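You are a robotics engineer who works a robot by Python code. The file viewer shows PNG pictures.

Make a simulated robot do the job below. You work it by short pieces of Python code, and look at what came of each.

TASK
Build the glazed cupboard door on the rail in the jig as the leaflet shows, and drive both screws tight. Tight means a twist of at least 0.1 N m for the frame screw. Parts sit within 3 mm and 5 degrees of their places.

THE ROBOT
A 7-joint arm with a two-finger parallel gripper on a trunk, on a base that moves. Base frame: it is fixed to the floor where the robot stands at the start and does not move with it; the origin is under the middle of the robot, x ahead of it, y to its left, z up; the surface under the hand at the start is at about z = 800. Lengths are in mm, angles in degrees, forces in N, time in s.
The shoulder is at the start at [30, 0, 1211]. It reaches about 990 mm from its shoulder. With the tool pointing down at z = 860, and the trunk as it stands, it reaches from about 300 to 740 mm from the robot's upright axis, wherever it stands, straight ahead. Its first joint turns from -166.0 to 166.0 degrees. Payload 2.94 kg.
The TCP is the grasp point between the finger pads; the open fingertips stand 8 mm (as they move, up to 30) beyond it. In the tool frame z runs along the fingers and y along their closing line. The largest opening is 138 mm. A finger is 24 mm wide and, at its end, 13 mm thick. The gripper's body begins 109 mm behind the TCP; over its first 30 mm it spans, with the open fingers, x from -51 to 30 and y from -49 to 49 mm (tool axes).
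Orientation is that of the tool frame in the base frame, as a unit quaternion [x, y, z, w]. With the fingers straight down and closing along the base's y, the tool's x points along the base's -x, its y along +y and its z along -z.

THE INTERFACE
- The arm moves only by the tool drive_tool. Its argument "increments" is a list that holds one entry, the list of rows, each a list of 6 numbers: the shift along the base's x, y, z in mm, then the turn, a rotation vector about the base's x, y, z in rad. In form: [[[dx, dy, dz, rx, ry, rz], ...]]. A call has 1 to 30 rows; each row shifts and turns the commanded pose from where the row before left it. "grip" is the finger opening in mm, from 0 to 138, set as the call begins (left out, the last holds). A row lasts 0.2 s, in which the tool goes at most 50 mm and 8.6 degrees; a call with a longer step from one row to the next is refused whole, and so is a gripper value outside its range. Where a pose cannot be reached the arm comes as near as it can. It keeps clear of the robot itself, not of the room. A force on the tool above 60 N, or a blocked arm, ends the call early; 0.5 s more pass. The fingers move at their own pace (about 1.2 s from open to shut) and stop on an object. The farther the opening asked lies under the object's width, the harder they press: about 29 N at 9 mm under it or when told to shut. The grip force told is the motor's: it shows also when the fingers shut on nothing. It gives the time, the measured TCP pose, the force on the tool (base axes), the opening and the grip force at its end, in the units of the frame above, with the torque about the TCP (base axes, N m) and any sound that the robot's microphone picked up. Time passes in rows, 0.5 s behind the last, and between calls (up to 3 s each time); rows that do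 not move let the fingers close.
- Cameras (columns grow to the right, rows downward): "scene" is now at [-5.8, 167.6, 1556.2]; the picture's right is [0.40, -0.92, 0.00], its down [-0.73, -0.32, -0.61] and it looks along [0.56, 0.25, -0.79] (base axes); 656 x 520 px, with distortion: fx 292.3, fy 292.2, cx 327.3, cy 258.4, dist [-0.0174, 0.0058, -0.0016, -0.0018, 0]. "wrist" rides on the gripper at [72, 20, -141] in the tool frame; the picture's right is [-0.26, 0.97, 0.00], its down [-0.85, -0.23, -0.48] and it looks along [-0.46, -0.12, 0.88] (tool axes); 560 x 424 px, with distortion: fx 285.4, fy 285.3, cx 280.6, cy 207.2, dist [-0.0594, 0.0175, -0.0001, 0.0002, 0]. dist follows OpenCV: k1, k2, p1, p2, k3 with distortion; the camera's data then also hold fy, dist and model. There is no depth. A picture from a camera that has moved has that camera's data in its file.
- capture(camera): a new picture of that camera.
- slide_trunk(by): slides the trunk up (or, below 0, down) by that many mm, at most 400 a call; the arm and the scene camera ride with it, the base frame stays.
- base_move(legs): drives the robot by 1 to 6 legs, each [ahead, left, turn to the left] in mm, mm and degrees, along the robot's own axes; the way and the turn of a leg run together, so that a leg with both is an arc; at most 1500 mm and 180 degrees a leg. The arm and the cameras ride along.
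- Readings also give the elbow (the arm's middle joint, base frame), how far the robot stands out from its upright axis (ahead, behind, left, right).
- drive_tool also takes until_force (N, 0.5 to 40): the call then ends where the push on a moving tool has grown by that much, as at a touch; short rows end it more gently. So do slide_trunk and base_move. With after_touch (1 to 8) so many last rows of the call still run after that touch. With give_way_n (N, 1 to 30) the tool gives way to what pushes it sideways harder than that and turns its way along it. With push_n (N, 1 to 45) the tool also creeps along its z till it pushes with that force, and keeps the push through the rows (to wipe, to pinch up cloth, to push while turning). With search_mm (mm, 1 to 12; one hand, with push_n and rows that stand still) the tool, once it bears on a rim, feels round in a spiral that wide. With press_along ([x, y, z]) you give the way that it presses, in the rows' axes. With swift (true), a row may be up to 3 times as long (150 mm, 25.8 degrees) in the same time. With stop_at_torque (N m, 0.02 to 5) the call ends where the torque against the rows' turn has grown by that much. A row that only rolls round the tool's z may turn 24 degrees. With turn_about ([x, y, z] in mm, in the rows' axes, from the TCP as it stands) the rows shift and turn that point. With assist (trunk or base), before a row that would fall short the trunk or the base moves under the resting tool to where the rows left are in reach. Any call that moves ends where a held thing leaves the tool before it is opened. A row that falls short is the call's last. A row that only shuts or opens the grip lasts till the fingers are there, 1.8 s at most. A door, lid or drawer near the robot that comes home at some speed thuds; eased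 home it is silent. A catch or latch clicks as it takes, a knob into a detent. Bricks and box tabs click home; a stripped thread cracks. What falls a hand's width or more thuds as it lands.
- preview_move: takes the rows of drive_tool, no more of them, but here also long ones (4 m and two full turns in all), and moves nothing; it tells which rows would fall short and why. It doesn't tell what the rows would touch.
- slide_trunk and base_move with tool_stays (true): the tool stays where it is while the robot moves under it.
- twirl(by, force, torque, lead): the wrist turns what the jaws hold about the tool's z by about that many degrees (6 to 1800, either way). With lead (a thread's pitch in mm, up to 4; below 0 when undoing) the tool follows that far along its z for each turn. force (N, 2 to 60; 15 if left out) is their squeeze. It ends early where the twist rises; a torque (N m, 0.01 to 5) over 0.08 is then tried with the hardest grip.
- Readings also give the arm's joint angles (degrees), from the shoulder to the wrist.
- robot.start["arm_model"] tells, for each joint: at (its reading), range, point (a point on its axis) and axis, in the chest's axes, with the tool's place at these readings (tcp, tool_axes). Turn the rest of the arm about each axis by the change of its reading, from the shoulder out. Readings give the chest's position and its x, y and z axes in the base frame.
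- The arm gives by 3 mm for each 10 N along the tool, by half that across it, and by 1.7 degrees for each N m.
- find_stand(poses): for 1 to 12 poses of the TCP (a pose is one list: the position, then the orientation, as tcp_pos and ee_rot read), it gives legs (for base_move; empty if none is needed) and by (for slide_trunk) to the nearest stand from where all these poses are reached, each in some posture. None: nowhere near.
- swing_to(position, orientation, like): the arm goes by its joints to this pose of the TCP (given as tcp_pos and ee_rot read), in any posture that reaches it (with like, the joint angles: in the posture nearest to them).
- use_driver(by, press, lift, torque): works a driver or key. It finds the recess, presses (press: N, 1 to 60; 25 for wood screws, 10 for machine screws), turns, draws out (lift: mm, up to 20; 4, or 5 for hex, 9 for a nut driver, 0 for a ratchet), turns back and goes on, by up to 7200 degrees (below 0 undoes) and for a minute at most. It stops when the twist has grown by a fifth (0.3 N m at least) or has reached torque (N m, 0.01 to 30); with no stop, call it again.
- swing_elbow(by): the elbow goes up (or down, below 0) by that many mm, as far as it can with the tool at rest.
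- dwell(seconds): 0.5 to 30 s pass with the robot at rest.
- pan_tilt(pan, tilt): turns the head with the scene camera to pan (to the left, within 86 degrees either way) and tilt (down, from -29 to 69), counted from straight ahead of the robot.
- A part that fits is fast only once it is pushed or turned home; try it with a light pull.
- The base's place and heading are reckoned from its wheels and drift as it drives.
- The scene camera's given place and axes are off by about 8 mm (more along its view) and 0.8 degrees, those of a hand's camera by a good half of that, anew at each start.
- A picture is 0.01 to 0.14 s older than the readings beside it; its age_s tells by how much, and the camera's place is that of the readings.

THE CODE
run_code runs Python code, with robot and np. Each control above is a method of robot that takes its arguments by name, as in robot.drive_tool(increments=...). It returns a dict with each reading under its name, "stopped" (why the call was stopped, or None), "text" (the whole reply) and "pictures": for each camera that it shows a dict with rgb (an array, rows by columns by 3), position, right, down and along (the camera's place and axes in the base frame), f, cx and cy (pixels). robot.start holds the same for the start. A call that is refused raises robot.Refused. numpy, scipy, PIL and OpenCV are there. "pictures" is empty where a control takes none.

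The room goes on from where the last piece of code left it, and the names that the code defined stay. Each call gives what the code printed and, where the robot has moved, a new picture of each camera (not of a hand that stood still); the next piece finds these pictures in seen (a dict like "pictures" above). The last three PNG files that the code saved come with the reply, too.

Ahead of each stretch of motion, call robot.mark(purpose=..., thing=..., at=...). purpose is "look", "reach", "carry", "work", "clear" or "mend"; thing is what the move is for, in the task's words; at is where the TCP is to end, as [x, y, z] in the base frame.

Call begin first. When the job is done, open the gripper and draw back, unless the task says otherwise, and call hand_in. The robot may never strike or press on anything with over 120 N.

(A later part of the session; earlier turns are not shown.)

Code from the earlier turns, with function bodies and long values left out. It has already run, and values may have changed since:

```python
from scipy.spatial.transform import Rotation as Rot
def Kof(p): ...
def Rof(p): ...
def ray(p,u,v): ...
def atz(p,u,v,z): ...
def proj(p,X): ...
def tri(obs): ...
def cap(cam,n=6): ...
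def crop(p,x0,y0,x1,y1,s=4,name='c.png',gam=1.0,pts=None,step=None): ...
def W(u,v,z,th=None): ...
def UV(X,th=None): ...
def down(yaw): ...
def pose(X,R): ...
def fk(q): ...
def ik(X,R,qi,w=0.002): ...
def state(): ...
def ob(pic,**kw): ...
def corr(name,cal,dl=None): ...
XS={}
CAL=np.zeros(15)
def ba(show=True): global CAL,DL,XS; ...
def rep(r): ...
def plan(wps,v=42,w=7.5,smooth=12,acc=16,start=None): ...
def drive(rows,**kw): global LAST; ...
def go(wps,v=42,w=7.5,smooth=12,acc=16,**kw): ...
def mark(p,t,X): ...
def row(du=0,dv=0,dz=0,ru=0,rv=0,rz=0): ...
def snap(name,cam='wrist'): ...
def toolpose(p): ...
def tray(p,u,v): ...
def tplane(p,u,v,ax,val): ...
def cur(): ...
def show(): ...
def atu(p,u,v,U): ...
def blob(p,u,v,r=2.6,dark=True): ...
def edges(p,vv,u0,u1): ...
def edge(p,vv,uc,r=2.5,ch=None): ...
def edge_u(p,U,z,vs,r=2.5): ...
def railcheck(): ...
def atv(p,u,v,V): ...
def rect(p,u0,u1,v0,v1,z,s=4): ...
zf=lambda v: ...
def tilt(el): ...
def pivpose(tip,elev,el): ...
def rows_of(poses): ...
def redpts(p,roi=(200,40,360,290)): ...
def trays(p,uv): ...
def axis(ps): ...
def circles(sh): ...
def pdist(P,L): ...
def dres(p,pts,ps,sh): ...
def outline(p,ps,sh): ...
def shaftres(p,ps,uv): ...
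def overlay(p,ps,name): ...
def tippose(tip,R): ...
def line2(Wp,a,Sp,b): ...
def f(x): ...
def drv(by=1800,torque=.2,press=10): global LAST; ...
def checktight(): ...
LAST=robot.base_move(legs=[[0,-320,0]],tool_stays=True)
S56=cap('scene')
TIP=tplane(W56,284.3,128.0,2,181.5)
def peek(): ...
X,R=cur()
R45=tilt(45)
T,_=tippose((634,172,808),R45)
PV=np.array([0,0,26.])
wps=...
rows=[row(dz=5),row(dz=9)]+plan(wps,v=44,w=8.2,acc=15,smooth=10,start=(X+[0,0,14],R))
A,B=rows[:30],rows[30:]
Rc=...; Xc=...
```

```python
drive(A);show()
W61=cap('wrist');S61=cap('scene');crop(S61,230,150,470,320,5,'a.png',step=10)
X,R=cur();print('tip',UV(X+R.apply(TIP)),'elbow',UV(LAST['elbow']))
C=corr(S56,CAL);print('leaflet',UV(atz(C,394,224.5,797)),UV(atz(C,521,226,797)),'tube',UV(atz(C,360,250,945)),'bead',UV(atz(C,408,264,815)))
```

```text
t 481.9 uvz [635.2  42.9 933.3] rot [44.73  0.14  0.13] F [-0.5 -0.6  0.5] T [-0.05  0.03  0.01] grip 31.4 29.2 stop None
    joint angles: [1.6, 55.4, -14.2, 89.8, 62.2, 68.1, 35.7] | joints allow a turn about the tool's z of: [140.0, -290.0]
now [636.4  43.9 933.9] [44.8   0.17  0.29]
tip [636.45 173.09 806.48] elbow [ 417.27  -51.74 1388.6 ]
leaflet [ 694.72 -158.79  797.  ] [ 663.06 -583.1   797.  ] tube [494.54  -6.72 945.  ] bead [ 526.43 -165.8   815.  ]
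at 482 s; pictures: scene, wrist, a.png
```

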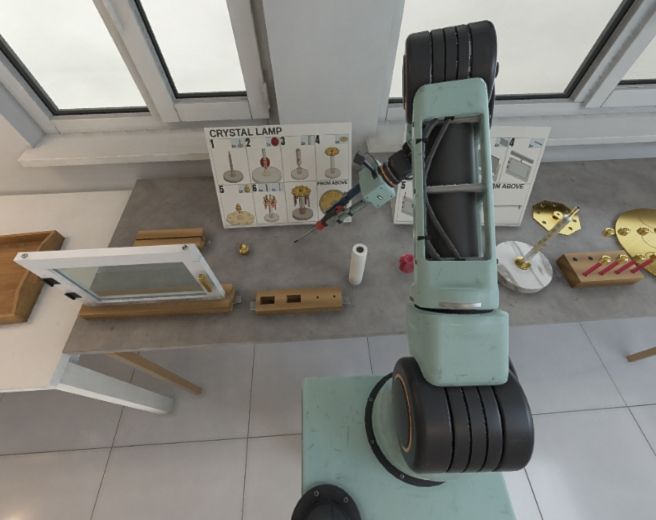

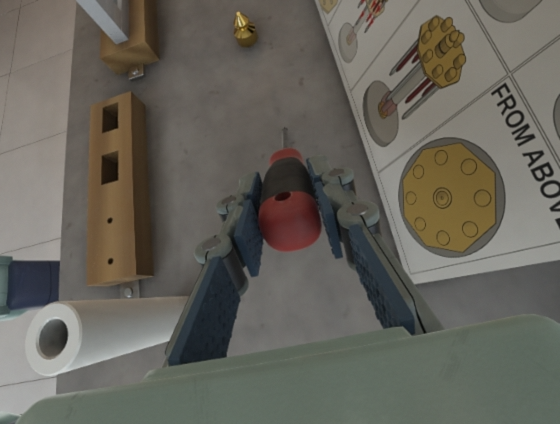

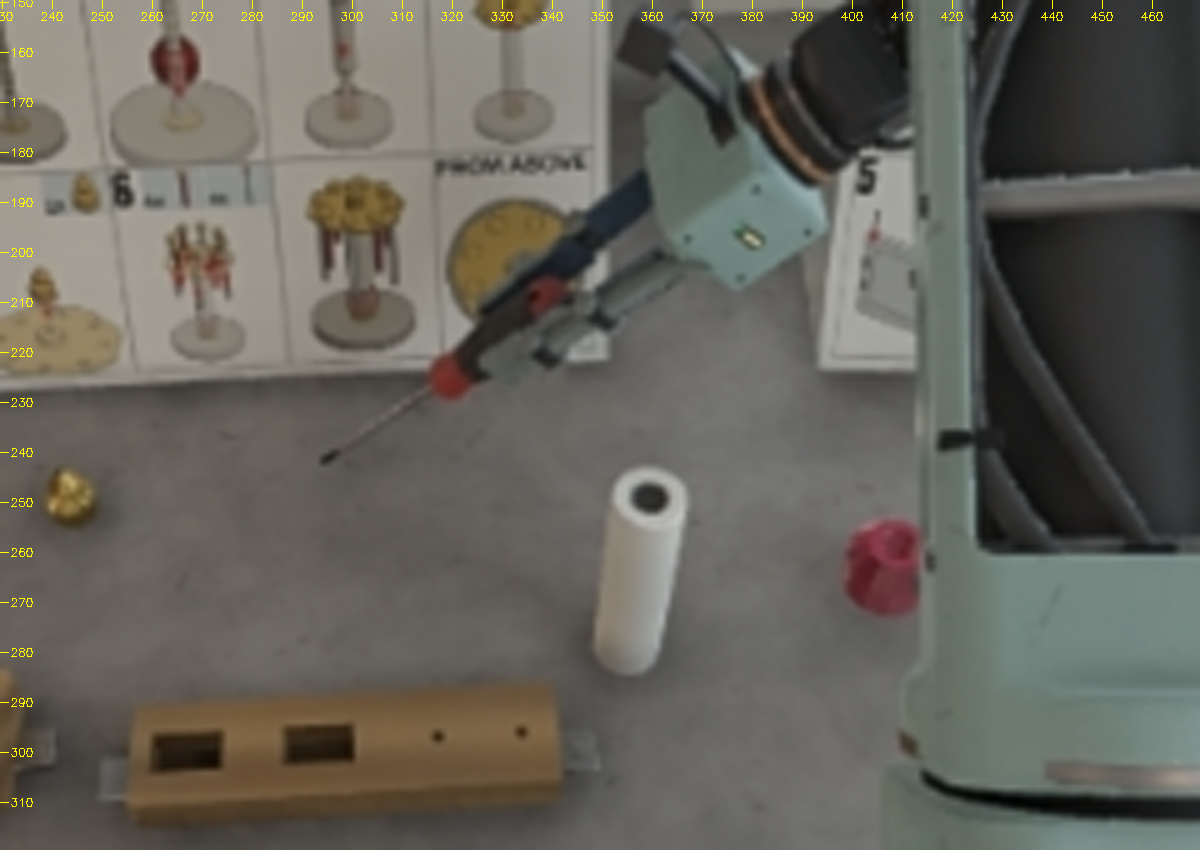

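```python
ps=[pivpose((634,174,798.5),45,45)]+[pivpose((633,174,799.5),e,45) for e in (41,36,31,26,21,16,12,9,7.5,6.5,5.7,5)]
drive(rows_of(ps),grip=26,until_force=4);show()
W62=cap('wrist');S62=cap('scene');crop(S62,270,190,420,290,8,'a.png',step=10);crop(W62,190,0,400,300,3,'b.png',gam=.7,step=10)
X,R=cur();print('pivot',UV(X+R.apply(PV)),'low corner',UV(X+R.apply([-12,0,30])))
```

```text
t 487.1 uvz [629.5   1.6 833.2] rot [45.27 -0.07 -0.26] F [ 1.  -0.6  3.1] T [ 0.19 -0.04  0.05] grip 31.4 15.6 stop None
    joint angles: [7.1, 68.8, -13.4, 82.5, 64.3, 66.9, 28.2] | joints allow a turn about the tool's z of: [140.0, -270.0]
now [630.    1.9 833.3] [45.18 -0.15 -0.3 ]
pivot [630.15  20.39 815.  ] low corner [630.13  14.77 803.67]
at 487 s; pictures: scene, wrist, a.png, b.png
```

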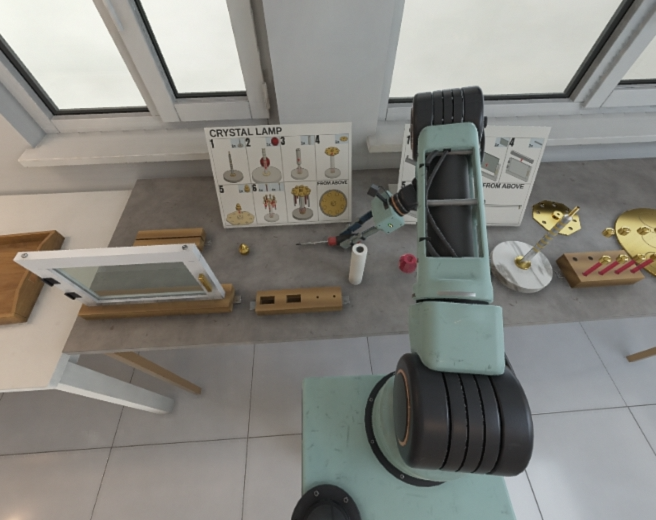

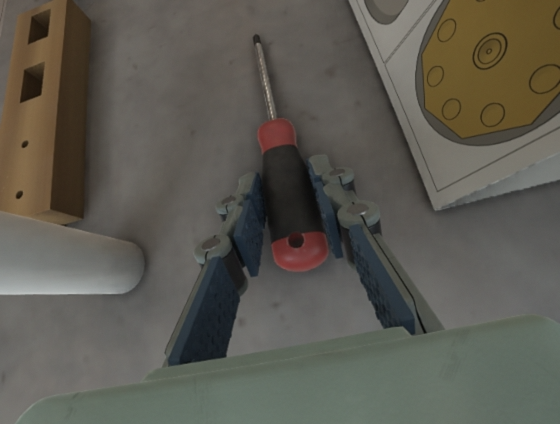

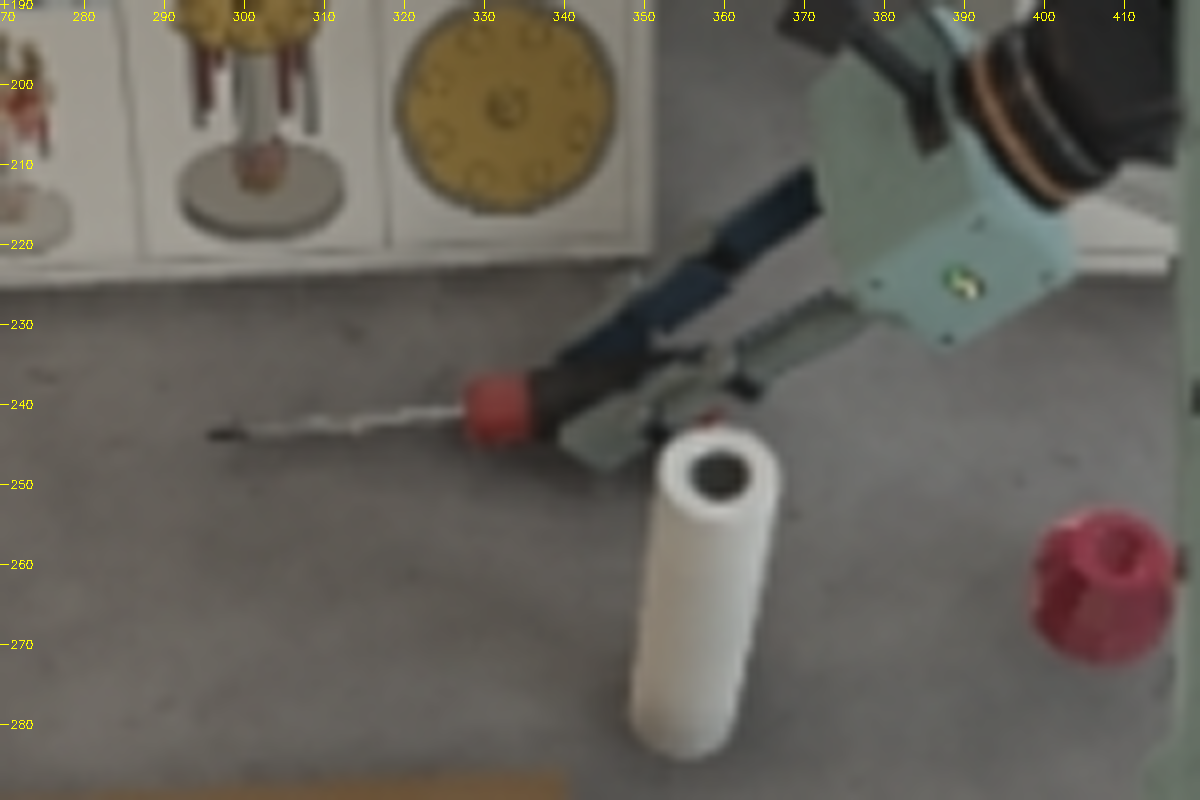

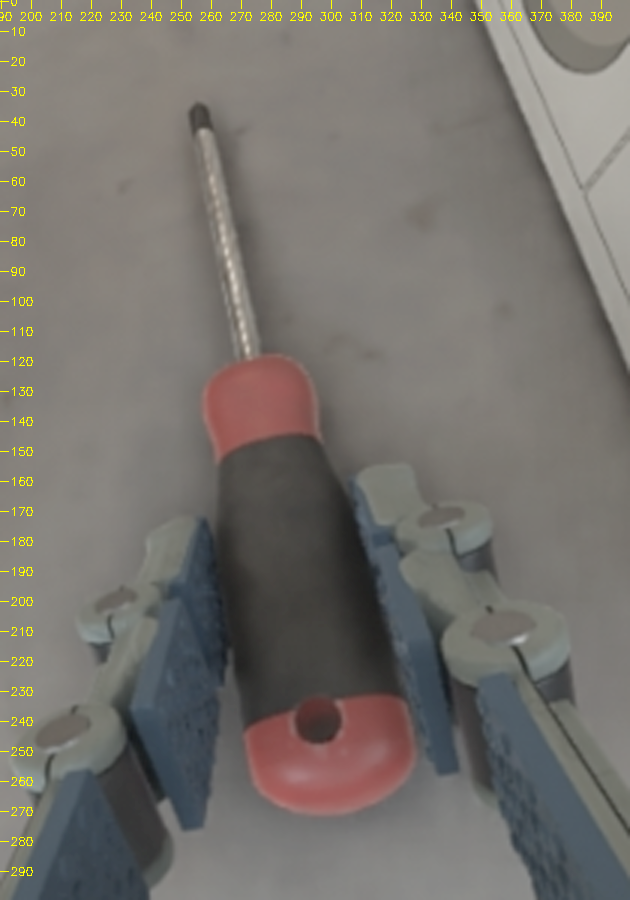

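```python
X,R=cur()
T=W(590,-60,1060)
mark('clear','screwdriver',T)
drive([row(dz=1)],grip=56)
go([(X+W(0,-25,55),R),(T,tilt(70))],v=42,acc=14,smooth=12,grip=80);show()
W63=cap('wrist');S63=cap('scene');crop(S63,0,200,260,330,5,'a.png',step=10);crop(S63,200,110,600,330,3,'b.png',step=20)
C=corr(S63,CAL)
```

```text
t 487.9 uvz [629.5   1.7 833. ] rot [44.79 -0.12 -0.2 ] F [0.3 0.1 1.3] T [ 0.    0.01 -0.01] grip 56.2 0.0 stop None
    joint angles: [6.8, 68.6, -13.6, 82.8, 64.3, 66.5, 28.3] | joints allow a turn about the tool's z of: [140.0, -270.0]
t 490.2 uvz [ 590.9  -61.7 1058.8] rot [19.94 -0.16 -0.16] F [ 0.8 -0.5 -0.5] T [-0.   -0.02  0.02] grip 80.2 0.0 stop None
    joint angles: [-10.3, 32.8, -31.7, 99.2, 39.6, 65.6, 49.8] | joints allow a turn about the tool's z of: [140.0, -300.0]
now [ 590.7  -60.7 1059.6] [19.95 -0.09 -0.06]
at 490 s; pictures: scene, wrist, a.png, b.png
```

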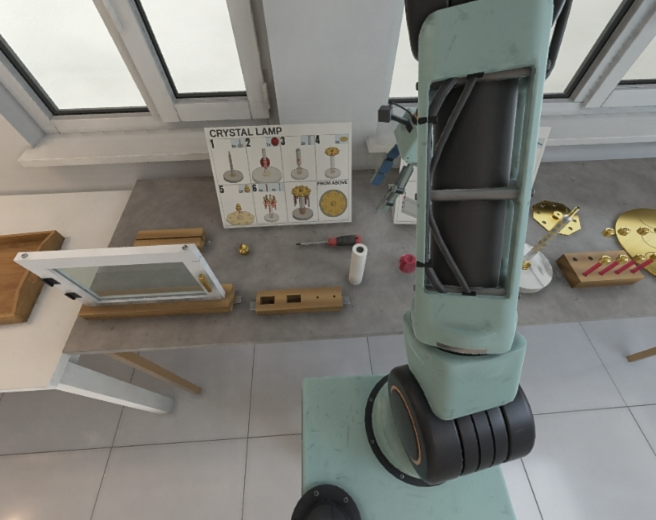

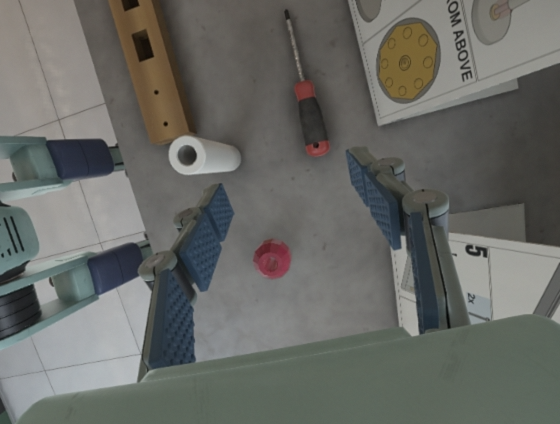

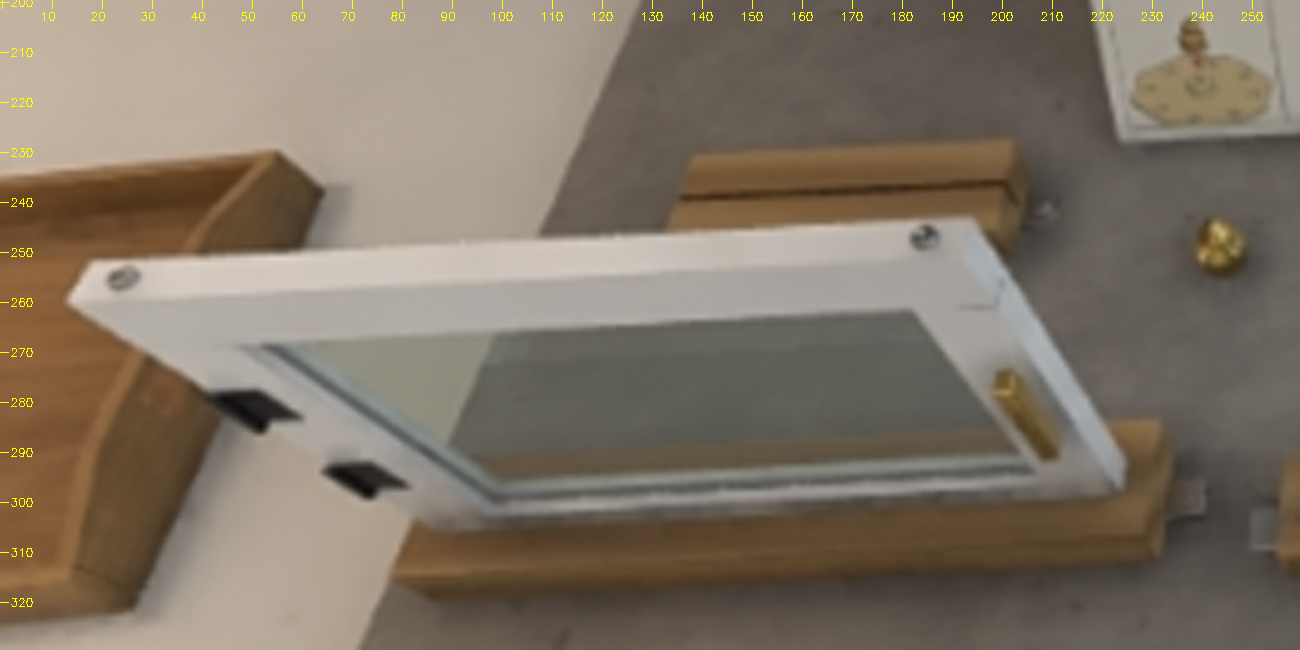

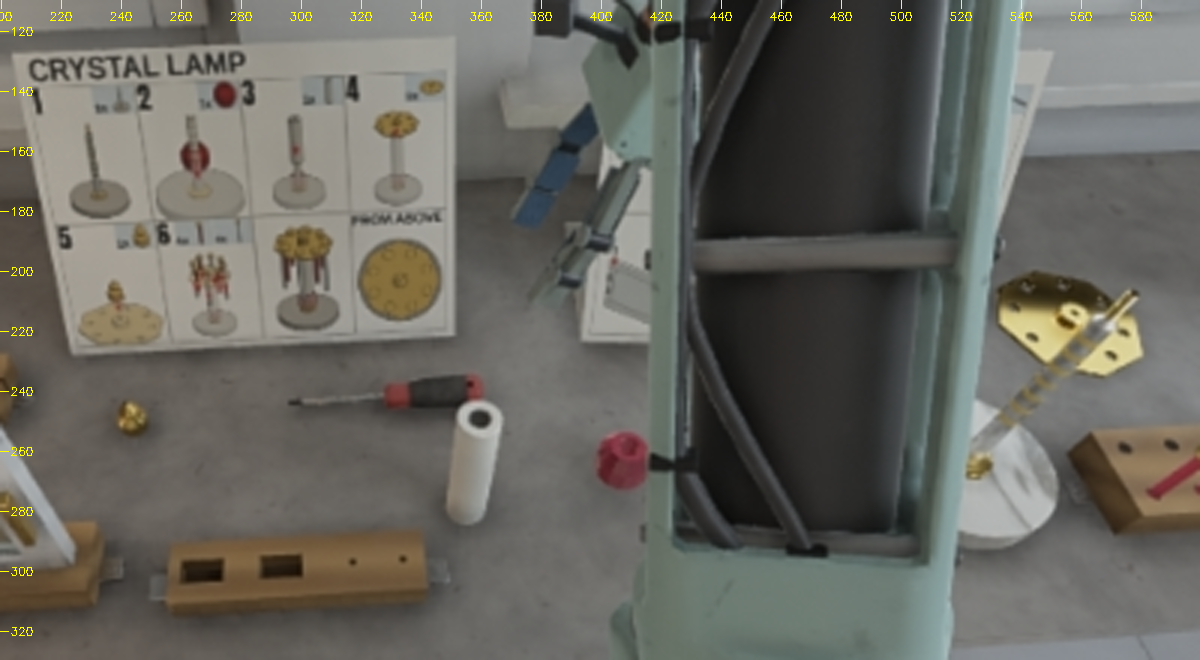

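```python
Cw=corr(W63,CAL)
print('driver tip',UV(atz(Cw,286,9.5,801)),'hang',UV(atz(Cw,317,150.5,828)),'was',UV(XS['tip']),UV(XS['hang']))
print('top corners',atu(C,12.8,260,438),atu(C,192.5,251.5,439),'joint',atu(C,199,261,439))
print('screws',atu(C,24.3,255,448),atu(C,184.5,246.6,449.3))
print('tube',UV(atz(Cw,186,154.5,945)),'was',UV(XS['tube']))
```

```text
driver tip [630.36 169.31 801.  ] hang [623.74 -28.32 828.  ] was [637.53 170.99 802.17] [635.05 -18.81 828.46]
top corners [ 438.    719.97 1048.65] [ 439.    357.67 1047.92] joint [ 439.    357.39 1011.98]
screws [ 448.    700.57 1050.56] [ 449.3   374.41 1052.37]
tube [494.88  -3.05 945.  ] was [495.97  -7.2  945.71]
at 490 s; pictures: none, as the robot has not moved
```

Request:
hand_in()

```text
Handed in.
```

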